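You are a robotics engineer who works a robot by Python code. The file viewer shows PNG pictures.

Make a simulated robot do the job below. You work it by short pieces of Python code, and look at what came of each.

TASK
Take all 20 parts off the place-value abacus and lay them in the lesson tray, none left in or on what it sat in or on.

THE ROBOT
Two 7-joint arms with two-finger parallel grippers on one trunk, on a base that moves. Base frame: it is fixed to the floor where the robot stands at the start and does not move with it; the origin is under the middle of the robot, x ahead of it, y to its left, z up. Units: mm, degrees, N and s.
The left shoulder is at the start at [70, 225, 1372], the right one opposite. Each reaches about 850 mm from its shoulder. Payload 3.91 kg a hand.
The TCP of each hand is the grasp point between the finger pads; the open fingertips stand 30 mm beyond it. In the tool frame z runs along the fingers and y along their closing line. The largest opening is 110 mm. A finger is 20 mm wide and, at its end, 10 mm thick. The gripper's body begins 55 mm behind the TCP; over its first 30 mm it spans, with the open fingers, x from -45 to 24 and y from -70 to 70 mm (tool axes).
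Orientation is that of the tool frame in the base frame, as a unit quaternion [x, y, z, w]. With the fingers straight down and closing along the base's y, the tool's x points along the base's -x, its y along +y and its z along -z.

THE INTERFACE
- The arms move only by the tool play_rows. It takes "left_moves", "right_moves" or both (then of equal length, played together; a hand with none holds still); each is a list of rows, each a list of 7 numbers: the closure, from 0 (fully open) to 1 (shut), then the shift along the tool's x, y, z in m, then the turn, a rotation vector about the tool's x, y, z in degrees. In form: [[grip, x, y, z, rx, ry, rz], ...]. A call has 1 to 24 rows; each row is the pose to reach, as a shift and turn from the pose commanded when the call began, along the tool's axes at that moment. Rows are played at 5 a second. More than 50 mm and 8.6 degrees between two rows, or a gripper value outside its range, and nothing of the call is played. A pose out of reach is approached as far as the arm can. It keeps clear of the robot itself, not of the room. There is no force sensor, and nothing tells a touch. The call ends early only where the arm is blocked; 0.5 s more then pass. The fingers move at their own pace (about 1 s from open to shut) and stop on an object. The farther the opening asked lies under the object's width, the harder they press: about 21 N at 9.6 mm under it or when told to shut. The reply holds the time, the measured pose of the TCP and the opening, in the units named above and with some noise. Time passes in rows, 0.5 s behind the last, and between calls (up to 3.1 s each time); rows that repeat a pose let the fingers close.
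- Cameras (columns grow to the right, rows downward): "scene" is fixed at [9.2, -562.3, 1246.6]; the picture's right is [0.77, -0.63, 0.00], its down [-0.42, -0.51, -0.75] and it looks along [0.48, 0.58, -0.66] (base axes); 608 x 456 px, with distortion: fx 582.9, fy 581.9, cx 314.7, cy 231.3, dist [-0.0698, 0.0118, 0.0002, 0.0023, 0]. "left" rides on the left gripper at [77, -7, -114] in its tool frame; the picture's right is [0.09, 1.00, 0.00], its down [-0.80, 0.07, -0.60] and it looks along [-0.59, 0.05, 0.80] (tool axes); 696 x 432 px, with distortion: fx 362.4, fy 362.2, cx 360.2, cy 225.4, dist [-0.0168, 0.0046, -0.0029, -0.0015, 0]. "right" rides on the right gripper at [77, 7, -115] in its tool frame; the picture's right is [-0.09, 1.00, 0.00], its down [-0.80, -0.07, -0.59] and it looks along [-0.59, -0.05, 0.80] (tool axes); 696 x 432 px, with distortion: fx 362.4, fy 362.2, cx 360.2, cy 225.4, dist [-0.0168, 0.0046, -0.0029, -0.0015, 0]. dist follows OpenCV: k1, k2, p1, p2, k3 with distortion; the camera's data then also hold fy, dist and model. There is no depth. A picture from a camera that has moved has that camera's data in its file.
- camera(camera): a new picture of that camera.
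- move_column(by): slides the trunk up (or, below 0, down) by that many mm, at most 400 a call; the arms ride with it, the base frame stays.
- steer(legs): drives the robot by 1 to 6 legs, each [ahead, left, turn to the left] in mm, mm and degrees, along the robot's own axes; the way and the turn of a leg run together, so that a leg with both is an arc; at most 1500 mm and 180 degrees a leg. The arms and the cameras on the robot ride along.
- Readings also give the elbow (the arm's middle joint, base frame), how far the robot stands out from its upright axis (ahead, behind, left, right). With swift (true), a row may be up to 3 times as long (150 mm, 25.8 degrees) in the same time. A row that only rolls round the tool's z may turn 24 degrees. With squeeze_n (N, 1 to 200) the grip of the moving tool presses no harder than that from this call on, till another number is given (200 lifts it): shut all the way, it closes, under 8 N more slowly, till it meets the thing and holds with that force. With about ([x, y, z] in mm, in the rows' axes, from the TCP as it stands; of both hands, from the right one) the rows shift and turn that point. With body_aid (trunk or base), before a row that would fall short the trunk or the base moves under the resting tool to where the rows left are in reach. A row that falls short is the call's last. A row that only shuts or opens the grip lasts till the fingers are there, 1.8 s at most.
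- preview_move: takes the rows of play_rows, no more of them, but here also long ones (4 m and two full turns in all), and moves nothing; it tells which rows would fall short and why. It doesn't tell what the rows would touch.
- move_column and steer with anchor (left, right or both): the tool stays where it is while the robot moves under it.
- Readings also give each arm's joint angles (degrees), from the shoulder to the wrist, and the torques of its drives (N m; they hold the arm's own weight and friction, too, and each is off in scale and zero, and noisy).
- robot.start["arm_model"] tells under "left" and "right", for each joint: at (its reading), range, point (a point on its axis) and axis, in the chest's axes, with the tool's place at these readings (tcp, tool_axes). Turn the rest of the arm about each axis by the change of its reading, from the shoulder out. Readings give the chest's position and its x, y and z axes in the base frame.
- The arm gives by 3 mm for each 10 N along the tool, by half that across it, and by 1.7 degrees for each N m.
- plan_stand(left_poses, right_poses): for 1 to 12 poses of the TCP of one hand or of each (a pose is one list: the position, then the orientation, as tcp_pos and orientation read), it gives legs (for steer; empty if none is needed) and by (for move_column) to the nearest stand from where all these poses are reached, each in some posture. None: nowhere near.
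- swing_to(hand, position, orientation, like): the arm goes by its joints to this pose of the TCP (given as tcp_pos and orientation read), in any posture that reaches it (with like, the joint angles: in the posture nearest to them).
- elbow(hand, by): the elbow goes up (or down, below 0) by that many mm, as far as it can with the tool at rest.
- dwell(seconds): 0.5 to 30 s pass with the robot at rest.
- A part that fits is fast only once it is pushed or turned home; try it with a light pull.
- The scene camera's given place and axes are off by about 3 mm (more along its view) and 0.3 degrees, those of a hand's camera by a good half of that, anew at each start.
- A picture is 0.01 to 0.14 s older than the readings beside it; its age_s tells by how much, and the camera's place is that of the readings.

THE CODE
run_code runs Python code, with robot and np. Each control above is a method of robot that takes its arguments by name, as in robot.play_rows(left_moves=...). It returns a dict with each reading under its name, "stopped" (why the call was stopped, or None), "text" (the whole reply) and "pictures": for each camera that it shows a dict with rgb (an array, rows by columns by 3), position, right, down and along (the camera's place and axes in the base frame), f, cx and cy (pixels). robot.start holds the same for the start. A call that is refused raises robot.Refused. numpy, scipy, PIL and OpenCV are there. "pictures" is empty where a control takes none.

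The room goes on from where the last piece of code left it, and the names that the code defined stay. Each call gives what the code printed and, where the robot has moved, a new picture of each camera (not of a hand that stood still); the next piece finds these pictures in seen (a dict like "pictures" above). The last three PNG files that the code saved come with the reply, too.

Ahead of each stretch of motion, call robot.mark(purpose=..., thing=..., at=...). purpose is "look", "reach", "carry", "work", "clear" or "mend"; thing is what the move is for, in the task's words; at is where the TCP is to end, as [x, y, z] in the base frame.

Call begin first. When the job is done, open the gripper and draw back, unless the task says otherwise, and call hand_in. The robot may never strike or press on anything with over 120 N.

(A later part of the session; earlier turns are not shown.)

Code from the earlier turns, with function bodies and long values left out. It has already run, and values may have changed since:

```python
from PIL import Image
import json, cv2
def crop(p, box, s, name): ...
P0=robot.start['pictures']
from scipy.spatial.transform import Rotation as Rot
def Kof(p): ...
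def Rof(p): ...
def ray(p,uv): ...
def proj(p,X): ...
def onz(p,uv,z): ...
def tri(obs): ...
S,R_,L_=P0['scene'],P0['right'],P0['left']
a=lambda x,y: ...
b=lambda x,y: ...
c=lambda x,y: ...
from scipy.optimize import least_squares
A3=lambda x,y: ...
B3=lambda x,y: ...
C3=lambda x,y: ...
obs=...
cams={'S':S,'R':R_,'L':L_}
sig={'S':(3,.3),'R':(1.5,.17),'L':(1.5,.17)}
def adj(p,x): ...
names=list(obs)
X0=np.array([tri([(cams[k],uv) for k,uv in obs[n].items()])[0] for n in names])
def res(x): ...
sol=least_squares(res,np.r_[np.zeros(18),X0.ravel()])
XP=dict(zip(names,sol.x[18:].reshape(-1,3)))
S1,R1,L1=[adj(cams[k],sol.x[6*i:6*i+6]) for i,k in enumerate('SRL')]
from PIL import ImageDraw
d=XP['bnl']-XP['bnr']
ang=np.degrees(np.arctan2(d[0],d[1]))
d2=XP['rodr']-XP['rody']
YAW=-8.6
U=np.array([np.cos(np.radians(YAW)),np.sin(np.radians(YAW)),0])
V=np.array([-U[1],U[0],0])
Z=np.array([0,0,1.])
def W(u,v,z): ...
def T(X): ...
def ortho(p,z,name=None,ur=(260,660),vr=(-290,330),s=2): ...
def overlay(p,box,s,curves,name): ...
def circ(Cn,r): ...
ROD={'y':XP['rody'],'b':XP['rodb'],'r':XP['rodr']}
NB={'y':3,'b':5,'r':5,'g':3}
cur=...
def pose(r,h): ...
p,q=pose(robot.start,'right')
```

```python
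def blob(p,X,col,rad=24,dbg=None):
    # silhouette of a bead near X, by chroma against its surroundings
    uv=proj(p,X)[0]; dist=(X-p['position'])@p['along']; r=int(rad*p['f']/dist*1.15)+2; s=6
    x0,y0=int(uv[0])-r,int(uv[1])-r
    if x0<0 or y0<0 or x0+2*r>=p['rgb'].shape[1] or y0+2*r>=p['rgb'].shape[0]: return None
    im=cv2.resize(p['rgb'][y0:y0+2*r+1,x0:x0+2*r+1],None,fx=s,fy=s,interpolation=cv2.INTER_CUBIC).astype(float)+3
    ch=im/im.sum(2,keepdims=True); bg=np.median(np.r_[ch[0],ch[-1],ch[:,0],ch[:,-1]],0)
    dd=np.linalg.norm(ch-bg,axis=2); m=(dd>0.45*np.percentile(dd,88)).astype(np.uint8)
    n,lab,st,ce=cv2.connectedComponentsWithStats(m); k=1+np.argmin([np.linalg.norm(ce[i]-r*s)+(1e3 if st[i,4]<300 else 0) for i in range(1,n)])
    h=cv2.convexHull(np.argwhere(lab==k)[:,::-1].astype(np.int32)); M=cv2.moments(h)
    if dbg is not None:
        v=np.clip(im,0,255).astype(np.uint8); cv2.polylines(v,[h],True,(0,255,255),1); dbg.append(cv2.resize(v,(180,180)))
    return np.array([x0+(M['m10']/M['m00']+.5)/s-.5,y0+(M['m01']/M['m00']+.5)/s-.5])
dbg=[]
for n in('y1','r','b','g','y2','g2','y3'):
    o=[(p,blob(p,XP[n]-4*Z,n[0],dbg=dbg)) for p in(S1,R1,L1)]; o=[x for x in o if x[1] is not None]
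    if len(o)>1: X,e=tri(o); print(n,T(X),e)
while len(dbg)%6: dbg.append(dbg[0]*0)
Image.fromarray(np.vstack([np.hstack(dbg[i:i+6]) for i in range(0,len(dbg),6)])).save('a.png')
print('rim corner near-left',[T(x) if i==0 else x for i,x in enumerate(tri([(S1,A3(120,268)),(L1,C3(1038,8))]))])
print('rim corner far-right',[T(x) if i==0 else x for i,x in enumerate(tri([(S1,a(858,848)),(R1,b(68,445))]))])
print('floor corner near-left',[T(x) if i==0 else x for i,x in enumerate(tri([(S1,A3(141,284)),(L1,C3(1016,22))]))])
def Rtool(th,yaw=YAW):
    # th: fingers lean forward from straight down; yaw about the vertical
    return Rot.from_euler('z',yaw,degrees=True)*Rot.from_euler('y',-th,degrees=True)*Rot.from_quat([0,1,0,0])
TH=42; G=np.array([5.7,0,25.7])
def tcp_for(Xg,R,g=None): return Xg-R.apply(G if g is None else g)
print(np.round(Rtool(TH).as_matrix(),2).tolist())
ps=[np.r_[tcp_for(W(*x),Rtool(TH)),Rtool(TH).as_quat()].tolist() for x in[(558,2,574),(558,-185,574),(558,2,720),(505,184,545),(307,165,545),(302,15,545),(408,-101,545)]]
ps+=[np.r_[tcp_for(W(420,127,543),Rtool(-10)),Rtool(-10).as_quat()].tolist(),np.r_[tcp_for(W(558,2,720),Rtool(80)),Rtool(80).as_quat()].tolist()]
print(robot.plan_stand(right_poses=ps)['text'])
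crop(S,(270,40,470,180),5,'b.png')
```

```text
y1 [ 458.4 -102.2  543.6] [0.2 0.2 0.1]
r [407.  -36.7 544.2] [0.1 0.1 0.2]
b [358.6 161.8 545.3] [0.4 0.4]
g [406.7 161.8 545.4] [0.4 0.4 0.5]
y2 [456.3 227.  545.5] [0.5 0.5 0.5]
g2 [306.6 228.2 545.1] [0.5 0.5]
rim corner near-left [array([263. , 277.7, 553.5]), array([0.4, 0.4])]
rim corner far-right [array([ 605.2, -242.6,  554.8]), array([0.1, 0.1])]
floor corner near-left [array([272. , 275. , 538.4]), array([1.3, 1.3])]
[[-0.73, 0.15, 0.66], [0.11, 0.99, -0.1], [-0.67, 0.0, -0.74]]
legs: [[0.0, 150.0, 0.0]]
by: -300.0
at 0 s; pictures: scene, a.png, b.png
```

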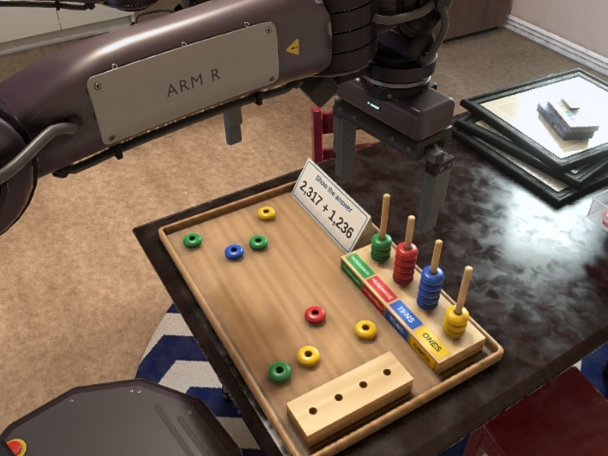

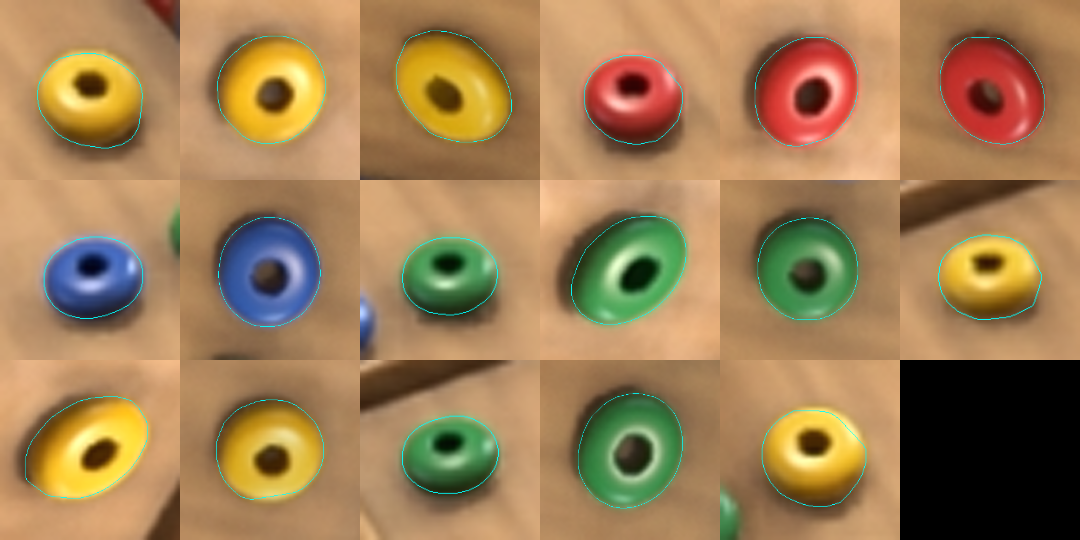

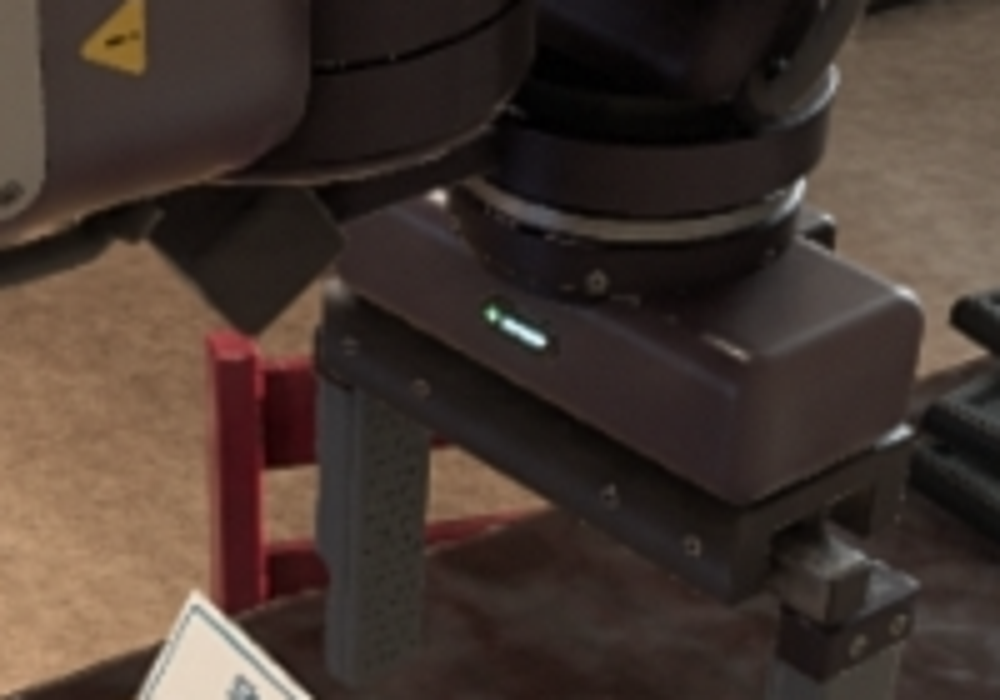

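```python
AM=robot.start['arm_model']
def fk(h,qd,chest_p,chest_A,full=False):
    m=AM[h]; Rm=np.eye(3); t=np.zeros(3); pts=[]
    for i in range(7):
        pt=np.array(m['point'][i]); ax=np.array(m['axis'][i]); ax=ax/np.linalg.norm(ax)
        pts.append(Rm@pt+t)
        Ri=Rot.from_rotvec(ax*np.radians(qd[i]-m['at'][i])).as_matrix()
        t=Rm@(pt-Ri@pt)+t; Rm=Rm@Ri
    C=np.array(chest_A).T
    p=C@(Rm@np.array(m['tcp'])+t)+chest_p; Rr=C@Rm@np.array(m['tool_axes']).T
    return (p,Rr,np.array(pts)@C.T+chest_p) if full else (p,Rr)
cp0=np.array(robot.start['chest position']); cA0=robot.start['chest axes']
for h in('left','right'): print(fk(h,AM[h]['at'],cp0,cA0,True)[0],fk(h,AM[h]['at'],cp0,cA0,True)[2][3])
def ik(h,p,R,dz,q0=None,w=0.02):
    m=AM[h]; rg=np.array(m['range']); q0=np.array(m['at'] if q0 is None else q0)
    def f(q):
        pp,RR=fk(h,q,cp0+[0,0,dz],cA0)
        return np.r_[pp-p,np.degrees(Rot.from_matrix(RR@R.as_matrix().T).as_rotvec())*3,w*(q-q0)]
    s=least_squares(f,np.clip(q0,rg[:,0]+5,rg[:,1]-5),bounds=(rg[:,0]+4,rg[:,1]-4)); return s.x,np.linalg.norm(s.fun[:6])
for dz in(-250,-320):
  print('dz',dz)
  for x,th in[((558,2,574),42),((558,-185,574),42),((558,2,720),42),((558,-185,720),42),((505,184,545),42),((505,80,545),42),((307,165,545),42),((302,15,545),42),((408,-101,545),42),((420,127,543),-10),((420,55,543),-10),((558,2,720),80),((558,-185,720),80)]:
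    q,e=ik('right',tcp_for(W(*x),Rtool(th)),Rtool(th),dz); print(x,th,q,round(e,1),'elbow',fk('right',q,cp0+[0,0,dz],cA0,True)[2][3])
```

```text
[380.4  89.7 835.4] [  53.4  221.5 1072. ]
[ 400.  -232.7  886.7] [  44.6 -227.2 1072.6]
dz -250
(558, 2, 574) 42 [  1.7  -6.9 -26.2  74.7  34.2 -36.1   2.2] 0.0 elbow [  96.7 -180.9  826.1]
(558, -185, 574) 42 [-10.3  -0.2   2.1  89.8   5.4 -37.6   1.7] 0.0 elbow [  36.1 -225.6  823.4]
(558, 2, 720) 42 [  9.6   4.2 -42.1  97.2  55.9 -62.5  -6.1] 0.0 elbow [ 134.5 -234.5  828.6]
(558, -185, 720) 42 [-11.3   1.9   0.4 114.    8.8 -60.9   0. ] 0.0 elbow [  30.9 -236.2  824.2]
(505, 184, 545) 42 [ 24.8 -19.  -68.2  34.5  36.6 -45.5  48.5] 0.1 elbow [ 193.3 -110.6  873.4]
(505, 80, 545) 42 [  2.1 -14.8 -34.2  62.7  42.7 -28.1   4.8] 0.0 elbow [  96.9 -138.4  835.8]
(307, 165, 545) 42 [ -8.7 -19.  -64.3  57.2  66.4 -26.4  15.7] 0.0 elbow [  36.6 -111.1  846.3]
(302, 15, 545) 42 [-35.7  -7.8 -37.7  92.   45.5 -13.1  -4.2] 0.0 elbow [ -89.7 -173.3  872.8]
(408, -101, 545) 42 [-30.7  -2.1 -16.6  98.7  24.6 -25.3  -1.4] 0.0 elbow [ -66.6 -209.2  854.8]
(420, 127, 543) -10 [ 20.  -19.  -25.4  49.1   8.9 -83.1  30.9] 0.0 elbow [ 183.1 -120.1  864.5]
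(420, 55, 543) -10 [ 11.8 -12.1 -23.3  63.9  14.9 -87.8  19.6] 0.0 elbow [ 147.5 -155.1  840.4]
(558, 2, 720) 80 [-13.6 -10.4 -25.6  91.3  33.2   3.8  -9. ] 0.0 elbow [  18.5 -163.3  832.6]
(558, -185, 720) 80 [-24.5  -0.5   0.  105.2   8.3  -0.8   0.9] 0.0 elbow [ -36.2 -223.1  840.9]
dz -320
(558, 2, 574) 42 [  2.3  -3.  -32.2  87.4  42.6 -47.8  -2.3] 0.0 elbow [  98.7 -199.8  754. ]
(558, -185, 574) 42 [-12.2   0.2   1.6 102.7   6.6 -48.6   0.6] 0.0 elbow [  26.3 -227.3  754.7]
(558, 2, 720) 42 [ 26.   24.1 -55.  108.5  28.3 -84.2  36.8] 0.0 elbow [ 203.3 -333.4  805. ]
(558, -185, 720) 42 [ -7.5   5.4  -0.8 122.1   9.6 -72.9   1.9] 0.0 elbow [  50.5 -254.   753.4]
(505, 184, 545) 42 [ 18.2 -19.  -57.5  52.5  52.8 -46.9  19.6] 0.0 elbow [ 167.1 -112.2  791.3]
(505, 80, 545) 42 [  0.7 -12.2 -39.7  77.4  51.7 -38.5  -3.4] 0.0 elbow [  89.  -149.9  761.9]
(307, 165, 545) 42 [-13.9 -19.  -64.1  73.5  74.1 -26.6  -1. ] 0.0 elbow [  11.5 -111.2  780.4]
(302, 15, 545) 42 [-39.9  -6.7 -43.2 106.1  52.8 -17.7 -14. ] 0.0 elbow [-109.  -177.3  815.4]
(408, -101, 545) 42 [-34.    0.  -20.5 112.7  31.5 -34.2  -7.1] 0.0 elbow [ -82.5 -218.9  793.1]
(420, 127, 543) -10 [ 17.4 -17.  -30.3  64.7  15.8 -95.9  27.1] 0.0 elbow [ 171.5 -128.4  786.5]
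(420, 55, 543) -10 [ 10.5  -9.6 -26.4  77.8  13.1 -99.8  23.6] 0.0 elbow [ 141.2 -167.3  766. ]
(558, 2, 720) 80 [-14.3  -9.9 -29.3 103.4  36.9  -5.2 -15.7] 0.0 elbow [  14.1 -164.9  763.1]
(558, -185, 720) 80 [-26.2  -0.6  -0.1 117.6   8.6 -11.4  -0.8] 0.0 elbow [ -44.5 -222.5  774.1]
at 0 s; pictures: none, as the robot has not moved
```

```python
def fingers(p,R,w,zb=-50):
    cs=[]
    for s in(-1,1):
        y=s*w/2
        cs.append(p+R.apply([[10,y,zb],[10,y,30],[-10,y,30],[-10,y,zb]]))
        cs.append(p+R.apply([[10,y,30],[10,y+10*s,30],[-10,y+10*s,30],[-10,y,30]]))
    return cs
pl,ql=pose(robot.start,'left'); pr,qr=pose(robot.start,'right')
overlay(S1,(200,0,480,250),4,fingers(pl,ql,110)+fingers(pr,qr,110)+[fk('left',AM['left']['at'],cp0,cA0,True)[2][4:]],'a.png')
def rows_from(p0,R0,poses):
    out=[]
    for g,p,R in poses:
        out.append([float(g)]+list(map(float,R0.inv().apply(p-p0)/1000))+list(map(float,np.degrees((R0.inv()*R).as_rotvec()))))
    return out
for dz in(250,300):
  ps=[(0.6,tcp_for(W(*x),Rtool(th))+Z*dz,Rtool(th)) for x,th in[((500,-185,630),42),((558,-185,574),42),((558,-185,720),42),((408,-101,545),42),((302,15,545),42),((558,2,720),42),((505,132,545),42),((505,184,545),42),((307,165,545),42),((420,127,543),-10)]]
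  print(dz,robot.preview_move(right_moves=rows_from(pr,qr,ps))['text'])
```

```text
250 right hand would fall short: row 7, 8, 9, 10 (row 7: the arm would meet the robot's body; short by 95.0 mm and 0.0 degrees; the last pose is in reach with the trunk moved by -150.0 mm; with body_aid the robot looks for a place from which the rows are in reach)
300 right hand would fall short: row 7, 8, 9, 10 (row 7: the arm would meet the other arm; short by 85.0 mm and 0.0 degrees; the last pose is in reach with the trunk moved by -100.0 mm; with body_aid the robot looks for a place from which the rows are in reach)
at 0 s; pictures: scene, a.png
```

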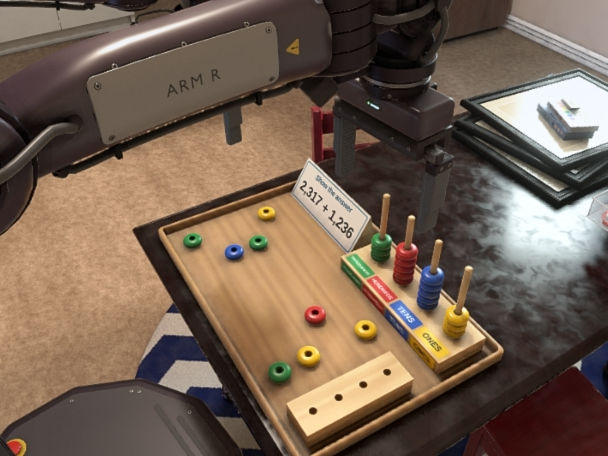

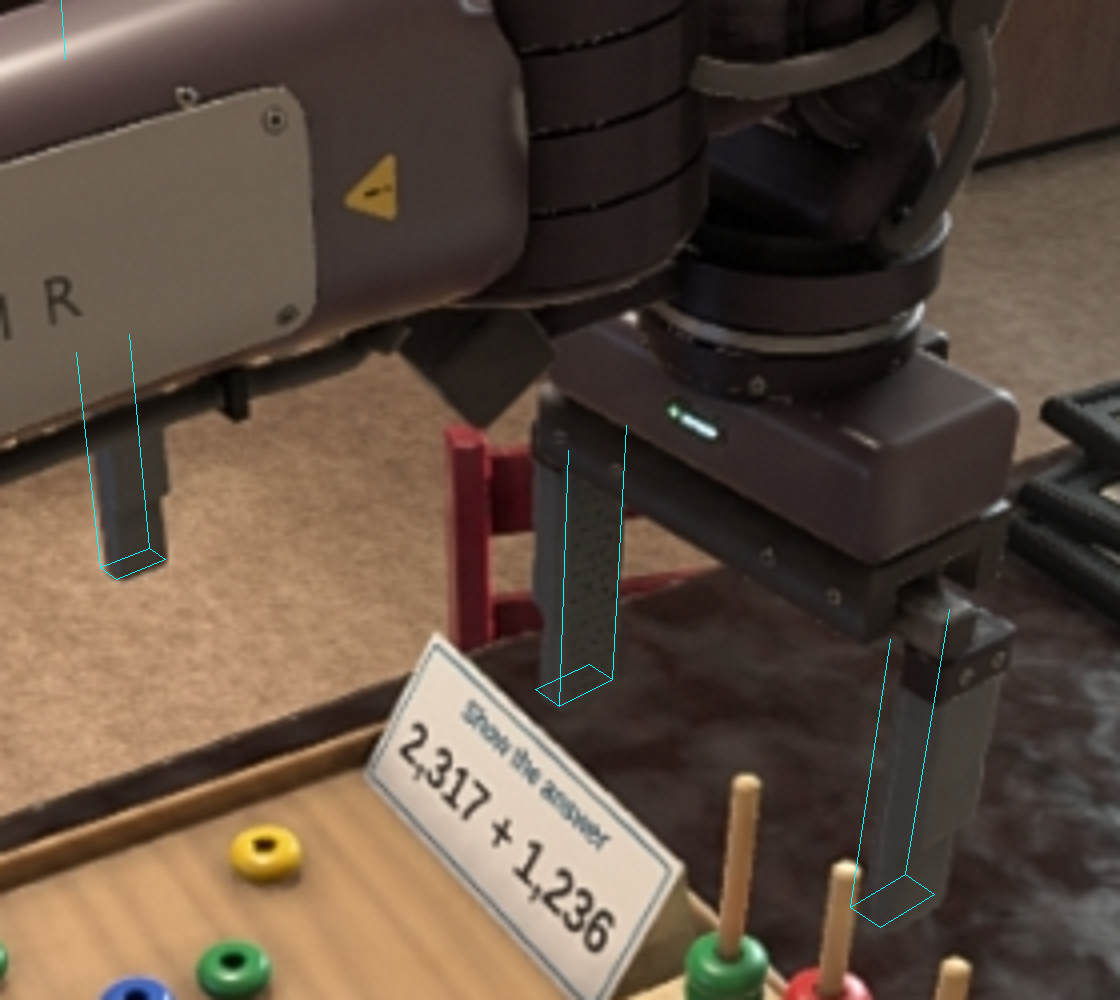

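```python
LP=np.array([380,330,710.]); LR=Rtool(35,-70)
for dz in(230,280):
  off=np.array([0,-150,dz])
  lst=[((500,-185,635),42),((558,-185,574),42),((558,-185,720),42),((408,-101,545),42),((302,15,545),42),((558,2,720),42),((505,184,545),42),((307,165,545),42),((420,127,543),-10),((558,2,700),80),((558,-185,720),80),((420,55,543),-10)]
  ps=[(0.6,tcp_for(W(*x),Rtool(th))+off,Rtool(th)) for x,th in lst]
  print(dz,robot.preview_move(right_moves=rows_from(pr,qr,ps),left_moves=rows_from(pl,ql,[(0,LP+off,LR)]*len(ps)))['text'])
print(proj(S1,[[200,435,0],[0,435,0],[-200,435,0],[200,435,300],[0,435,300],[0,285,300],[200,0,300]]))
```

```text
230 right hand would fall short: row 9 (row 9: the arm would meet the robot's body; short by 31.0 mm and 11.0 degrees; another posture of the arm reaches the last pose; with body_aid the robot looks for a place from which the rows are in reach)
280 right hand would fall short: row 9 (row 9: the arm would meet the robot's body; short by 41.0 mm and 14.0 degrees; another posture of the arm reaches the last pose; with body_aid the robot looks for a place from which the rows are in reach)
[[125.2 367.8]
 [ 51.3 409.5]
 [-30.7 455.6]
 [ 96.7 288. ]
 [  8.7 331.1]
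 [ 33.1 378.1]
 [196.1 424.2]]
at 0 s; pictures: scene
```

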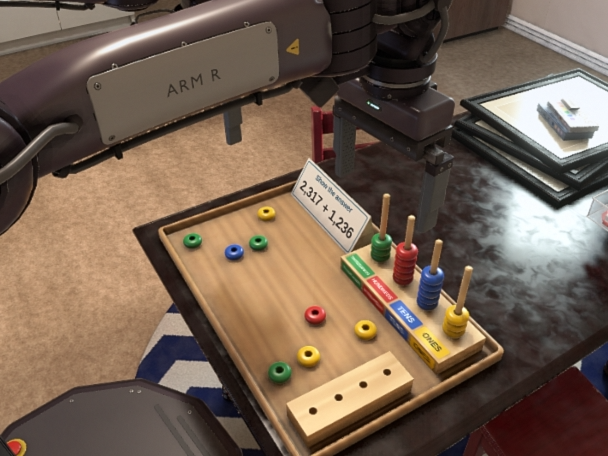

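```python
off=np.array([0,-150,250])
lst=[((500,-185,635),42),((558,2,720),42),((307,165,545),42),((558,2,574),42),((505,184,545),42),((558,2,680),80),((420,127,543),-10),((558,-60,680),80),((420,103,543),-10),((558,-185,720),80),((420,55,543),-10)]
ps=[(0.6,tcp_for(W(*x),Rtool(th))+off,Rtool(th)) for x,th in lst]
t=robot.preview_move(right_moves=rows_from(pr,qr,ps),left_moves=rows_from(pl,ql,[(0,LP+off,LR)]*len(ps)))['text']; print(t)
if 'fall short' not in t.split('\n')[0] or 'no row' in t:
    robot.mark(purpose='reach',thing='top yellow bead on the abacus',at=pr.tolist())
    r=robot.steer(legs=[[0,150,0]],anchor='right'); print(r['text'])
```

```text
every row is in reach
time_s: 1.9
left_tcp_pos: [356.2, 140.2, 851.9]
left_orientation: [0.004, 1.0, -0.008, -0.003]
left_gripper_width: 109.9
left_joint angles: [-6.8, 0.8, -22.2, 92.7, 4.9, -87.5, 16.8]
left_joint torques: [7.05, -2.83, -0.69, 8.75, -0.06, -0.05, -0.03]
left_elbow: [52.4, 273.9, 1072.4]
right_tcp_pos: [376.2, -234.0, 902.9]
right_orientation: [0.0, 1.0, 0.0, 0.001]
right_gripper_width: 110.0
right_joint angles: [-7.6, -0.8, 9.7, 101.9, 0.8, -95.7, -10.5]
right_joint torques: [7.09, 0.14, -0.13, 8.46, -0.04, 0.12, 0.04]
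right_elbow: [49.2, -171.0, 1071.0]
trunk travel left (down, up): [-867.0, 73.0]
robot x, y, heading: [1.1, 45.9, 0.3]
stands out: [421.0, 272.0, 284.0, 357.0]
chest position: [-37.8, 50.1, 1374.2]
chest axes: [[0.9996, 0.0016, 0.0275], [-0.0017, 1.0, 0.0011], [-0.0275, -0.0011, 0.9996]]
cut short: leg 1
at 2 s; pictures: scene, left
```

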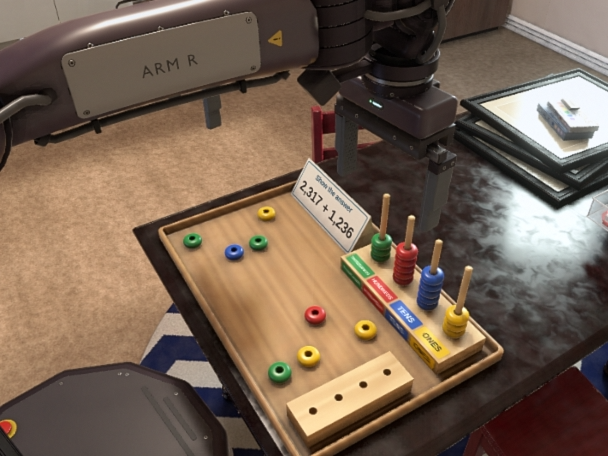

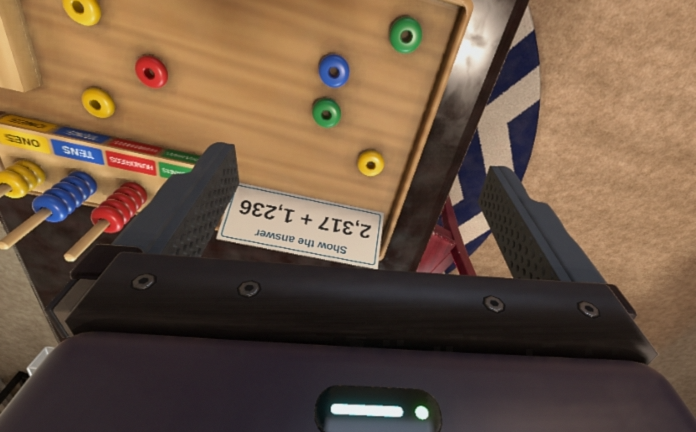

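```python
print(r['stopped']); print({k:v for k,v in r.items() if k not in('text','pictures')})
crop(seen['scene'],(0,250,330,456),3.5,'a.png')
```

```text
None
{'stopped': None, 'time_s': 1.9, 'left_tcp_pos': [356.2, 140.2, 851.9], 'left_orientation': [0.004, 1.0, -0.008, -0.003], 'left_gripper_width': 109.9, 'left_joint angles': [-6.8, 0.8, -22.2, 92.7, 4.9, -87.5, 16.8], 'left_joint torques': [7.05, -2.83, -0.69, 8.75, -0.06, -0.05, -0.03], 'left_elbow': [52.4, 273.9, 1072.4], 'right_tcp_pos': [376.2, -234.0, 902.9], 'right_orientation': [0.0, 1.0, 0.0, 0.001], 'right_gripper_width': 110.0, 'right_joint angles': [-7.6, -0.8, 9.7, 101.9, 0.8, -95.7, -10.5], 'right_joint torques': [7.09, 0.14, -0.13, 8.46, -0.04, 0.12, 0.04], 'right_elbow': [49.2, -171.0, 1071.0], 'trunk travel left (down, up)': [-867.0, 73.0], 'robot x, y, heading': [1.1, 45.9, 0.3], 'stands out': [421.0, 272.0, 284.0, 357.0], 'chest position': [-37.8, 50.1, 1374.2], 'chest axes': [[0.9996, 0.0016, 0.0275], [-0.0017, 1.0, 0.0011], [-0.0275, -0.0011, 0.9996]], 'cut short': 'leg 1'}
at 2 s; pictures: a.png
```

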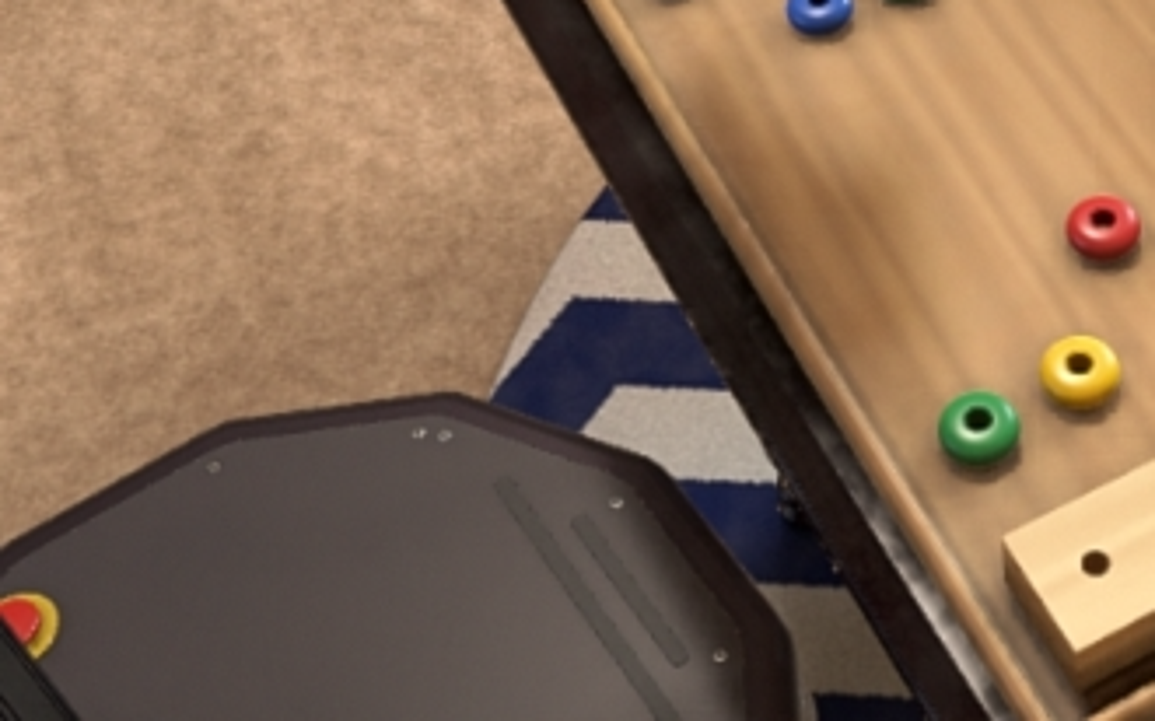

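```python
L2=seen['left']
robot.mark(purpose='reach',thing='top yellow bead on the abacus',at=[376,-132,903])
r=robot.steer(legs=[[0,102,0]]); print(r['stopped'],r['text'])
```

```text
None time_s: 3.6
left_tcp_pos: [355.2, 240.1, 853.0]
left_orientation: [0.005, 1.0, -0.011, -0.004]
left_gripper_width: 109.9
left_joint angles: [-7.1, 0.7, -22.4, 93.2, 4.9, -87.7, 16.8]
left_joint torques: [6.42, -3.87, -0.64, 9.01, -0.14, -0.02, -0.08]
left_elbow: [51.6, 375.7, 1072.4]
right_tcp_pos: [374.6, -132.6, 905.2]
right_orientation: [0.001, 1.0, -0.003, 0.001]
right_gripper_width: 110.0
right_joint angles: [-7.7, -0.6, 9.6, 102.4, 0.8, -96.0, -10.3]
right_joint torques: [7.11, 0.68, -0.02, 8.47, -0.04, 0.08, 0.09]
right_elbow: [48.7, -74.0, 1071.3]
trunk travel left (down, up): [-867.0, 73.0]
robot x, y, heading: [-1.3, 153.4, 0.1]
stands out: [420.0, 272.0, 287.0, 356.0]
chest position: [-37.5, 156.6, 1374.7]
chest axes: [[0.9996, 0.0, 0.027], [0.0, 1.0, -0.0011], [-0.027, 0.0011, 0.9996]]
at 4 s; pictures: scene, right, left
```

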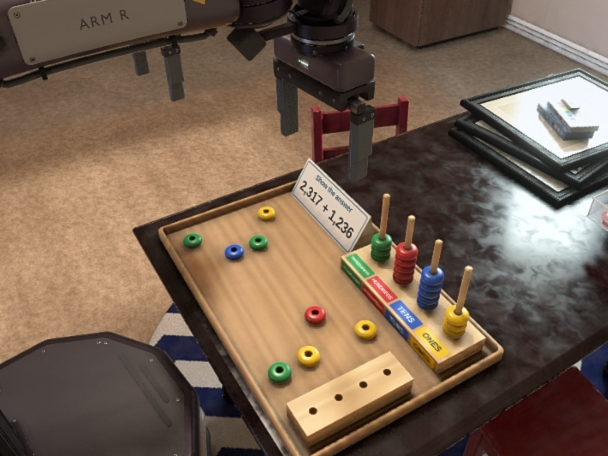

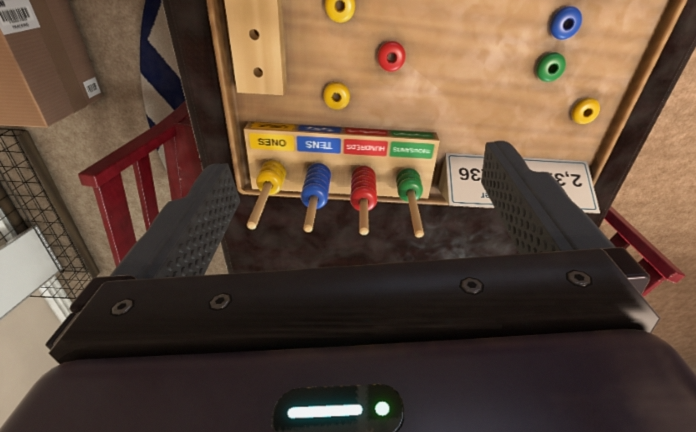

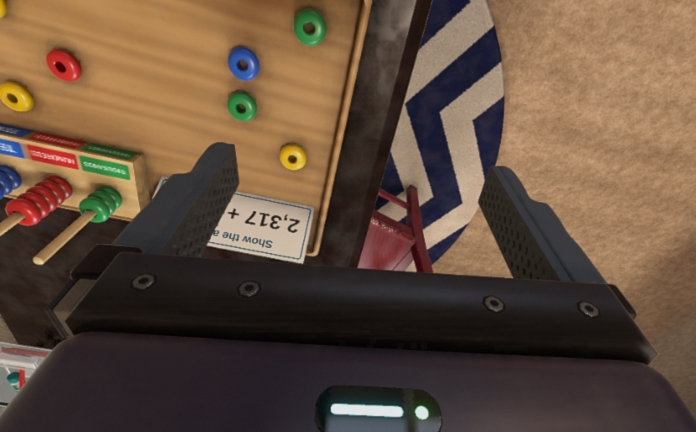

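```python
from scipy.spatial.transform import Slerp
R3,L3=seen['right'],seen['left']; r3=r
CMD={h:pose(r,h) for h in('left','right')}
def gw(w): return float(np.clip(1-w/110,0,1))
def ease(n): 
    t=np.arange(1,n+1)/n; return .5-.5*np.cos(np.pi*t)
def line(h,p1,R1,w0,w1,n):
    p0,R0=CMD[h]; sl=Slerp([0,1],Rot.concatenate([R0,R1]))
    return [(gw(w0+(w1-w0)*s),p0+(p1-p0)*s,sl(s)) for s in np.clip(ease(n),0,1)]
LOG=[]
def play(right=None,left=None,check=True,**kw):
    global r
    a={}
    if right: a['right_moves']=rows_from(*CMD['right'],right)
    if left: a['left_moves']=rows_from(*CMD['left'],left)
    if check:
        t=robot.preview_move(**a)['text']
        if 'every row is in reach' not in t: raise RuntimeError(t)
    r=robot.play_rows(**a,**kw); LOG.append({k:v for k,v in r.items() if k!='pictures'})
    for h,m in(('right',right),('left',left)):
        if m:
            CMD[h]=(m[-1][1],m[-1][2]); p,R=pose(r,h)
            print(h,'n',len(m),'err uvz',T(p-CMD[h][0]),'rot',np.degrees((R*CMD[h][1].inv()).as_rotvec()),'w',r[h+'_gripper_width'],'elbow',r[h+'_elbow'],'t',r['time_s'])
    extra=[k for k in r if k not in r3]
    if r['stopped'] or extra: print('!!',r['stopped'],{k:r[k] for k in extra})
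    if r['stopped']: raise RuntimeError(r['text'])
    return r
DZ=250; RT=Rtool(TH)
pre=tcp_for(W(498,-185,630),RT)
robot.mark(purpose='reach',thing='top yellow bead on the abacus',at=pre.tolist())
play(right=line('right',pre+Z*DZ,RT,110,46,14),left=line('left',LP+Z*DZ,LR,110,110,14))
r=robot.move_column(by=-DZ); print(r['stopped'],r['text']); print(pre)
```

```text
right n 14 err uvz [ 3.1 -1.   0.6] rot [-0.2  0.2 -0.1] w 46.1 elbow [57.2, -55.6, 1071.5] t 10.7
left n 14 err uvz [ 3.4  0.  -1.5] rot [-0.2 -0.1 -0. ] w 109.9 elbow [105.2, 594.6, 1163.8] t 10.7
!! None {"left joints allow a turn about the tool's z of": [210.0, -140.0], "right joints allow a turn about the tool's z of": [20.0, -250.0]}
None time_s: 14.4
left_tcp_pos: [380.5, 329.8, 709.0]
left_orientation: [0.546, 0.781, -0.174, 0.248]
left_gripper_width: 109.9
left_joint angles: [2.5, 48.5, -20.1, 107.0, -65.1, -16.0, 33.3]
left_joint torques: [8.07, 6.79, 5.26, 5.94, 0.61, 0.42, -0.11]
left_elbow: [97.0, 599.4, 918.7]
right_tcp_pos: [454.4, -257.4, 654.1]
right_orientation: [0.069, 0.931, -0.029, 0.357]
right_gripper_width: 46.1
right_joint angles: [-6.5, -5.8, 36.8, 95.2, -25.6, -46.8, -4.0]
right_joint torques: [6.27, 2.92, -0.58, 8.96, -0.06, 0.88, -0.01]
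right_elbow: [51.9, -50.1, 820.1]
trunk travel left (down, up): [-617.0, 323.0]
robot x, y, heading: [-1.5, 153.4, 0.1]
stands out: [487.0, 272.0, 526.0, 463.0]
chest position: [-30.3, 155.2, 1125.8]
chest axes: [[0.9996, 0.0, 0.0269], [0.0001, 1.0, -0.001], [-0.0269, 0.001, 0.9996]]
[ 451.9 -255.5  652.9]
at 14 s; pictures: scene, right, left
```

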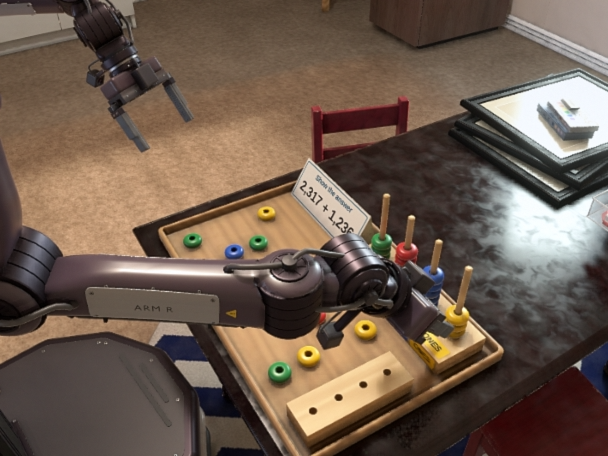

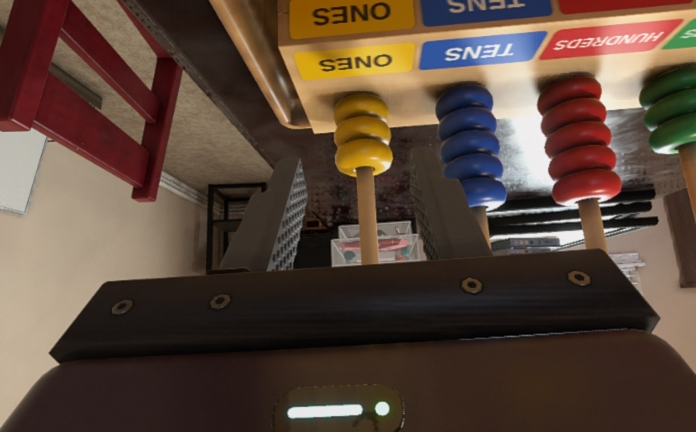

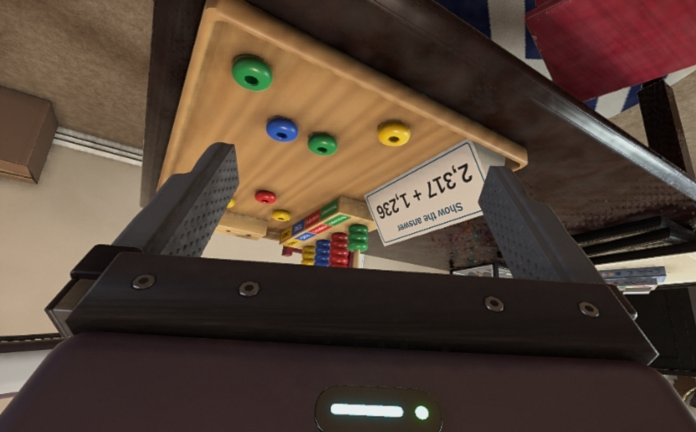

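```python
def snap(h,n=4):
    rs=[robot.camera(camera=h) for _ in range(n)]
    p=dict(rs[0]['pictures'][h]); 
    p['rgb']=np.mean([x['pictures'][h]['rgb'] for x in rs],0).round().astype(np.uint8)
    for k in('position','right','down','along'): p[k]=np.mean([x['pictures'][h][k] for x in rs],0)
    if h!='scene' and h+'_tcp_pos' in rs[0]:
        p['tcp']=np.mean([x[h+'_tcp_pos'] for x in rs],0); p['R']=Rot.from_quat([x[h+'_orientation'] for x in rs]).mean(); p['w']=np.mean([x[h+'_gripper_width'] for x in rs])
        p['sd']=np.std([x[h+'_tcp_pos'] for x in rs],0)
    return p
R4=snap('right',6); print({k:v for k,v in R4.items() if k!='rgb'})
L4=snap('left',6)
crop(R4,(260,20,520,280),4.5,'a.png'); crop(R4,(500,0,696,260),4.5,'b.png'); crop(R3,(230,20,450,250),5,'c.png')
```

```text
{'position': array([ 323.4, -230.8,  688.2]), 'right': array([0.2, 1. , 0.1]), 'down': array([ 0.2, -0.1,  1. ]), 'along': array([ 1. , -0.2, -0.2]), 'f': 362.4, 'cx': 360.2, 'cy': 225.4, 'fy': 362.2, 'dist': array([-0.,  0., -0., -0.,  0.]), 'model': 'radial', 'age_s': 0.043}
at 14 s; pictures: a.png, b.png, c.png
```

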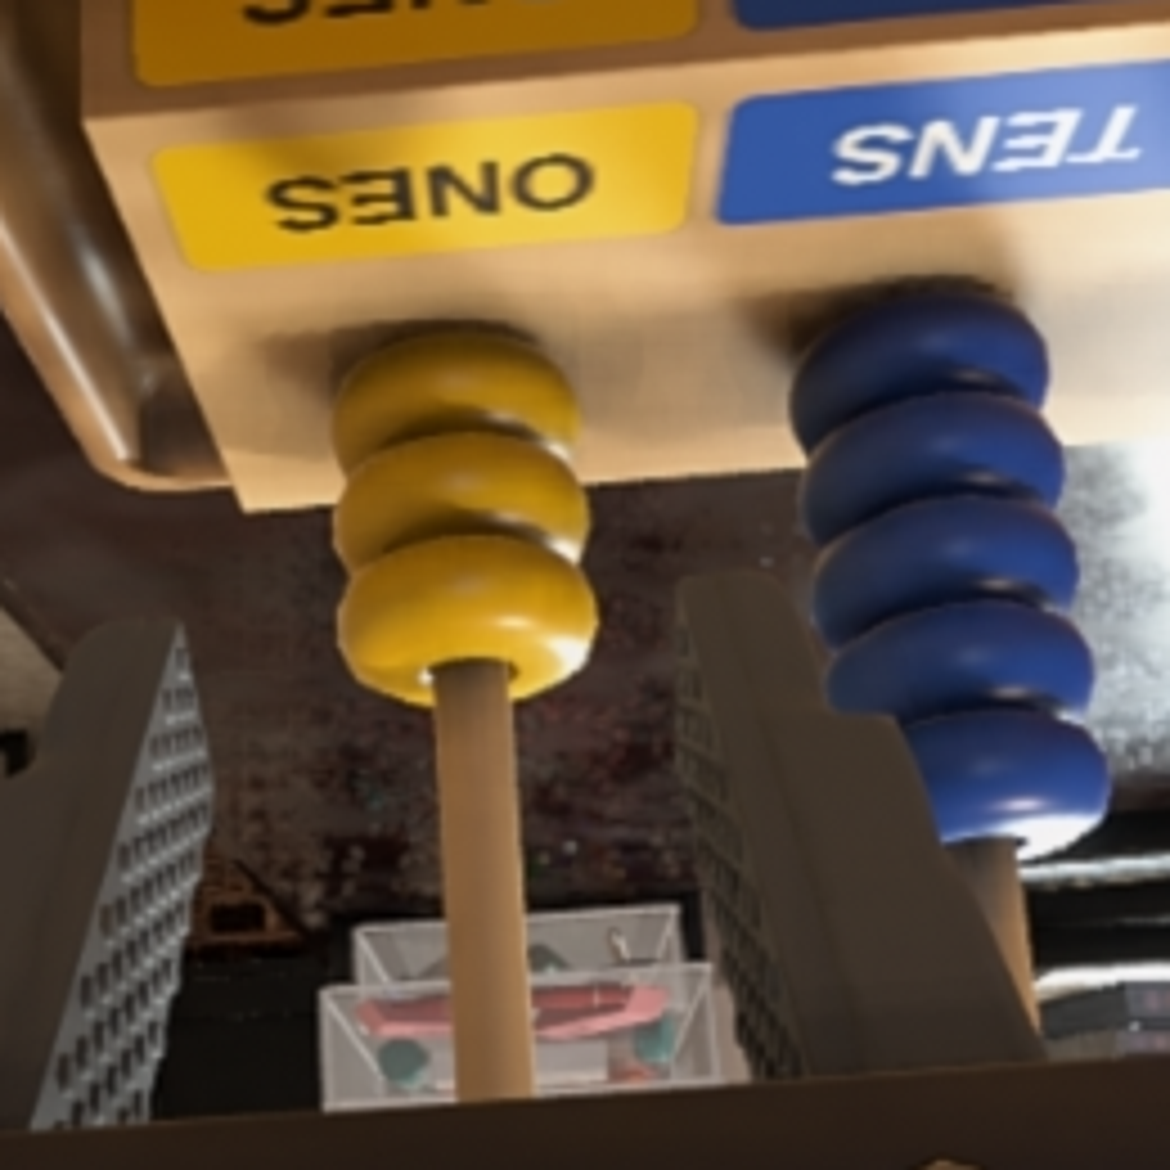

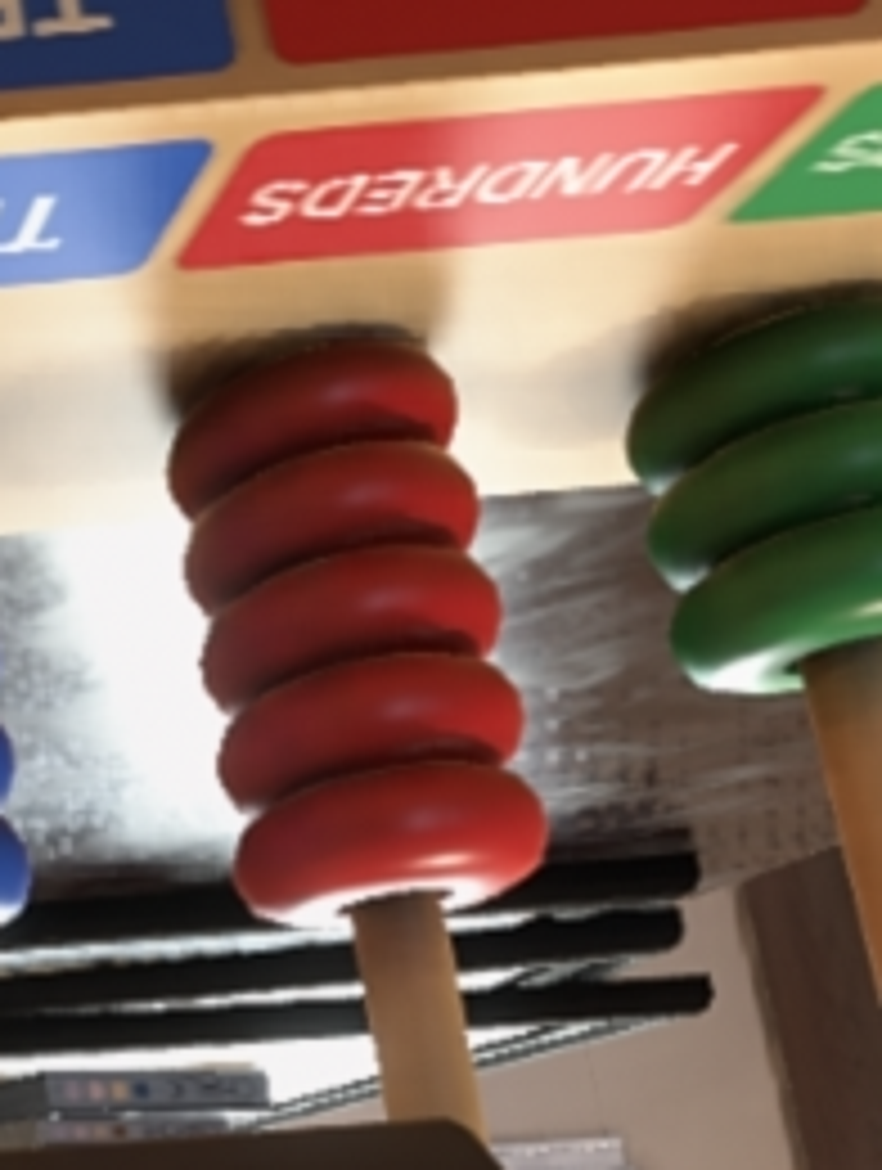

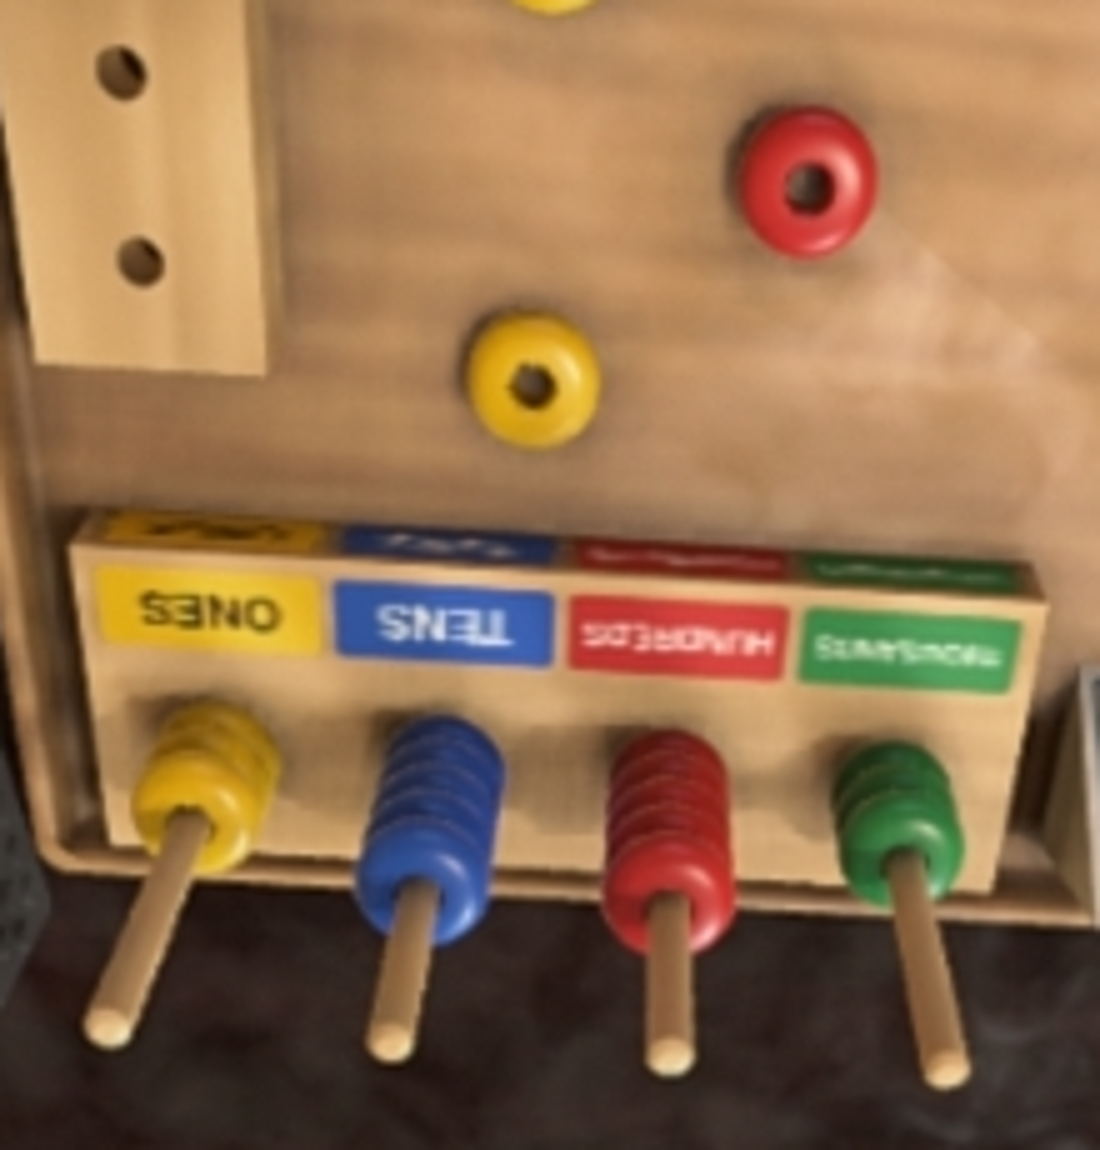

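```python
def cr(x0,y0,s): return lambda x,y:(x0+(x+.5)/s-.5,y0+(y+.5)/s-.5)
a4=cr(260,20,4.5); b4=cr(500,0,4.5); c3=cr(230,20,5); f1=cr(450,120,6); f2=cr(90,140,6)
obs2={n:dict(o) for n,o in obs.items()}
obs2['rodg']={'S':a(283,78)}
for n,uv in dict(rody=(107,1024),rodb=(391,1039),rodr=(671,1053),rodg=(947,1066),bnr=(69,543),bnl=(1048,603),bfr=(110,843),h1=(141,261),h2=(121,72),blk1=(266,376),blk2=(35,363),y1=(532,386),r=(809,187)).items(): obs2[n]['R3']=c3(*uv)
obs2['bnr']['R4']=a4(83,120); obs2['bfr']['R4']=a4(243,513)
obs2['lab1']={'R4':a4(716,226),'R3':c3(332,657),'R':b(398,236)}
obs2['lab2']={'R4':b4(173,270),'R3':c3(565,671),'R':b(631,250)}
obs2['lab3']={'R4':b4(830,85),'R3':c3(789,606),'R':b(866,182)}
obs2['lab4']={'R4':b4(724,222),'R3':c3(796,682),'R':b(864,264)}
pics={'S':S,'R':R_,'L':L_,'R3':R3,'R4':R4}
def mount(p,x):
    # x: shift and turn of the camera in its own axes
    q=dict(p); C=Rof(p); q['position']=p['position']+C.T@x[:3]
    C2=(C.T@Rot.from_rotvec(np.radians(x[3:6])).as_matrix()).T
    q['right'],q['down'],q['along']=C2; return q
r4=r
def toolcam(p,tp,tR):
    q=dict(p); q['position']=tR.inv().apply(p['position']-tp)
    for k in('right','down','along'): q[k]=tR.inv().apply(p[k])
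    return q
TC=[toolcam(R_,*pose(robot.start,'right')),toolcam(R3,*pose(r3,'right')),toolcam(seen['right'],*pose(r4,'right'))]
for t in TC: print(np.round(t['position'],2).tolist(),np.round(Rof(t),4).tolist())
TCm=dict(TC[0]); 
for k in('position','right','down','along'): TCm[k]=np.mean([t[k] for t in TC],0)
fing=[(f1(220,138),10,1,110),(f1(192,385),-10,1,110),(f2(826,143),10,-1,110),(f2(902,365),-10,-1,110),(a4(180,620),10,-1,46.1),(a4(215,790),-10,-1,46.1),(a4(678,580),10,1,46.1),(a4(676,750),-10,1,46.1)]
names2=list(obs2); X0=np.array([tri([(pics[k],uv) for k,uv in obs2[n].items()])[0] for n in names2])
def camset(x):
    return {'S':mount(S,x[0:6]),'L':mount(L_,x[12:18]),'R':mount(R_,x[6:12]+x[18:24]),'R3':mount(R3,x[6:12]+x[24:30]),'R4':mount(R4,x[6:12]+x[30:36])}
def res2(x):
    cs=camset(x); r=[]
    for i,(sp,sr) in enumerate([(3,.3),(1.6,.17),(1.6,.17),(.4,.08),(.4,.08),(.3,.05)]): r+=list(x[6*i:6*i+3]/sp)+list(x[6*i+3:6*i+6]/sr)
    tc=mount(TCm,x[6:12]); dh,dzf=x[36:38]; r+=[dh/1.,dzf/.7]
    for uv,fx,s,w in fing: r+=list((proj(tc,[fx,s*(w/2+dh),30+dzf])[0]-uv)/.8)
    X=x[38:].reshape(-1,3)
    for n,P in zip(names2,X):
        for k,uv in obs2[n].items(): r+=list((proj(cs[k],P)[0]-uv)/.5)
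    for grp in(('y1','r','b','g','y2','g2','y3'),('bnr','bnl','bfr','lab1','lab2','lab3','lab4'),('rody','rodb','rodr','rodg')):
        zs=X[[names2.index(n) for n in grp],2]; r+=list((zs-zs.mean())/.4)
    return np.array(r)
sol2=least_squares(res2,np.r_[np.zeros(38),X0.ravel()]); xx=sol2.x
print(sol2.cost,np.round(xx[:36].reshape(6,6),2).tolist(),xx[36:38],np.round(sol2.fun[38:54],1))
XP2=dict(zip(names2,xx[38:].reshape(-1,3)))
for n in names2: print(n,T(XP2[n]))
CS=camset(xx); MS,MR,ML=xx[0:6],xx[6:12],xx[12:18]
def beadsil(p,Cn,Rb=16.7,rt=7.1):
    t=np.linspace(0,2*np.pi,48,endpoint=False); f=np.linspace(-np.pi/2,np.pi/2,11)
    P=np.array([[(Rb-rt+rt*np.cos(j))*np.cos(i),(Rb-rt+rt*np.cos(j))*np.sin(i),rt*np.sin(j)] for i in t for j in f])+Cn
    h=cv2.convexHull(proj(p,P).astype(np.float32),returnPoints=False)[:,0]; return P[np.r_[h,h[0]]]
zb=XP2['bnr'][2]; p=CS['R4']
cur=[beadsil(p,np.r_[XP2['rod'+k][:2],zb+7.1+14.2*i]) for k in NB for i in range(NB[k])]+[np.array([np.r_[XP2['rod'+k][:2],zb],XP2['rod'+k]]) for k in NB]
overlay(p,(320,70,520,270),6,cur,'a.png'); overlay(p,(520,50,696,250),6,cur,'b.png')
```

```text
[75.97, 6.43, -113.64] [[-0.0873, 0.9962, 0.0022], [-0.8017, -0.069, -0.5937], [-0.5913, -0.0536, 0.8046]]
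[75.98, 7.36, -115.4] [[-0.0879, 0.9962, 0.0016], [-0.8002, -0.0697, -0.5956], [-0.5932, -0.0537, 0.8033]]
[76.41, 6.59, -114.67] [[-0.0883, 0.9961, -0.0001], [-0.8021, -0.0711, -0.5929], [-0.5907, -0.0523, 0.8052]]
31.572691964117812 [[1.87, 0.77, 1.85, 0.17, 0.07, -0.19], [1.31, -0.5, -0.13, 0.2, 0.13, 0.02], [-0.95, -0.31, -0.42, -0.02, -0.17, 0.04], [0.03, 0.01, -0.12, 0.02, 0.01, 0.01], [-0.01, -0.05, -0.06, 0.05, 0.0, 0.01], [0.04, -0.04, 0.08, 0.0, 0.0, 0.0]] [1.  0.1] [-0.4 -0.9 -1.  -0.9  0.2 -1.   0.4  0.9 -0.3 -0.7 -0.1  1.2  0.2 -0.7
  1.1  2.6]
rody [ 556.3 -184.2  699.8]
rodb [ 556.1 -122.1  699.7]
rodr [555.9 -60.1 699.8]
bnr [ 499.2 -219.2  569.7]
bnl [499.4  35.8 569.7]
bfr [ 588.9 -219.6  569.8]
h1 [ 428.6 -193.5  569.3]
h2 [ 388.6 -193.6  569.6]
blk1 [ 453.1 -165.9  569.6]
blk2 [ 454.1 -221.3  570. ]
y1 [ 457.1 -101.7  552.8]
r [405.9 -36.3 552.7]
b [357.8 160.6 552.6]
g [405.8 161.2 552.6]
y2 [455.6 226.9 552.7]
g2 [306.1 226.3 552.6]
y3 [356.6 -99.4 552.6]
c1 [571.9 265.4 611.2]
c2 [528.5 263.7 544.2]
c3 [572.8  55.5 612.3]
c4 [528.4  56.  545.7]
rodg [555.6   1.7 699.7]
lab1 [ 526.4 -151.8  569.8]
lab2 [526.4 -89.6 569.7]
lab3 [504.7 -32.2 569.9]
lab4 [526.1 -27.3 569.8]
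at 14 s; pictures: a.png, b.png
```

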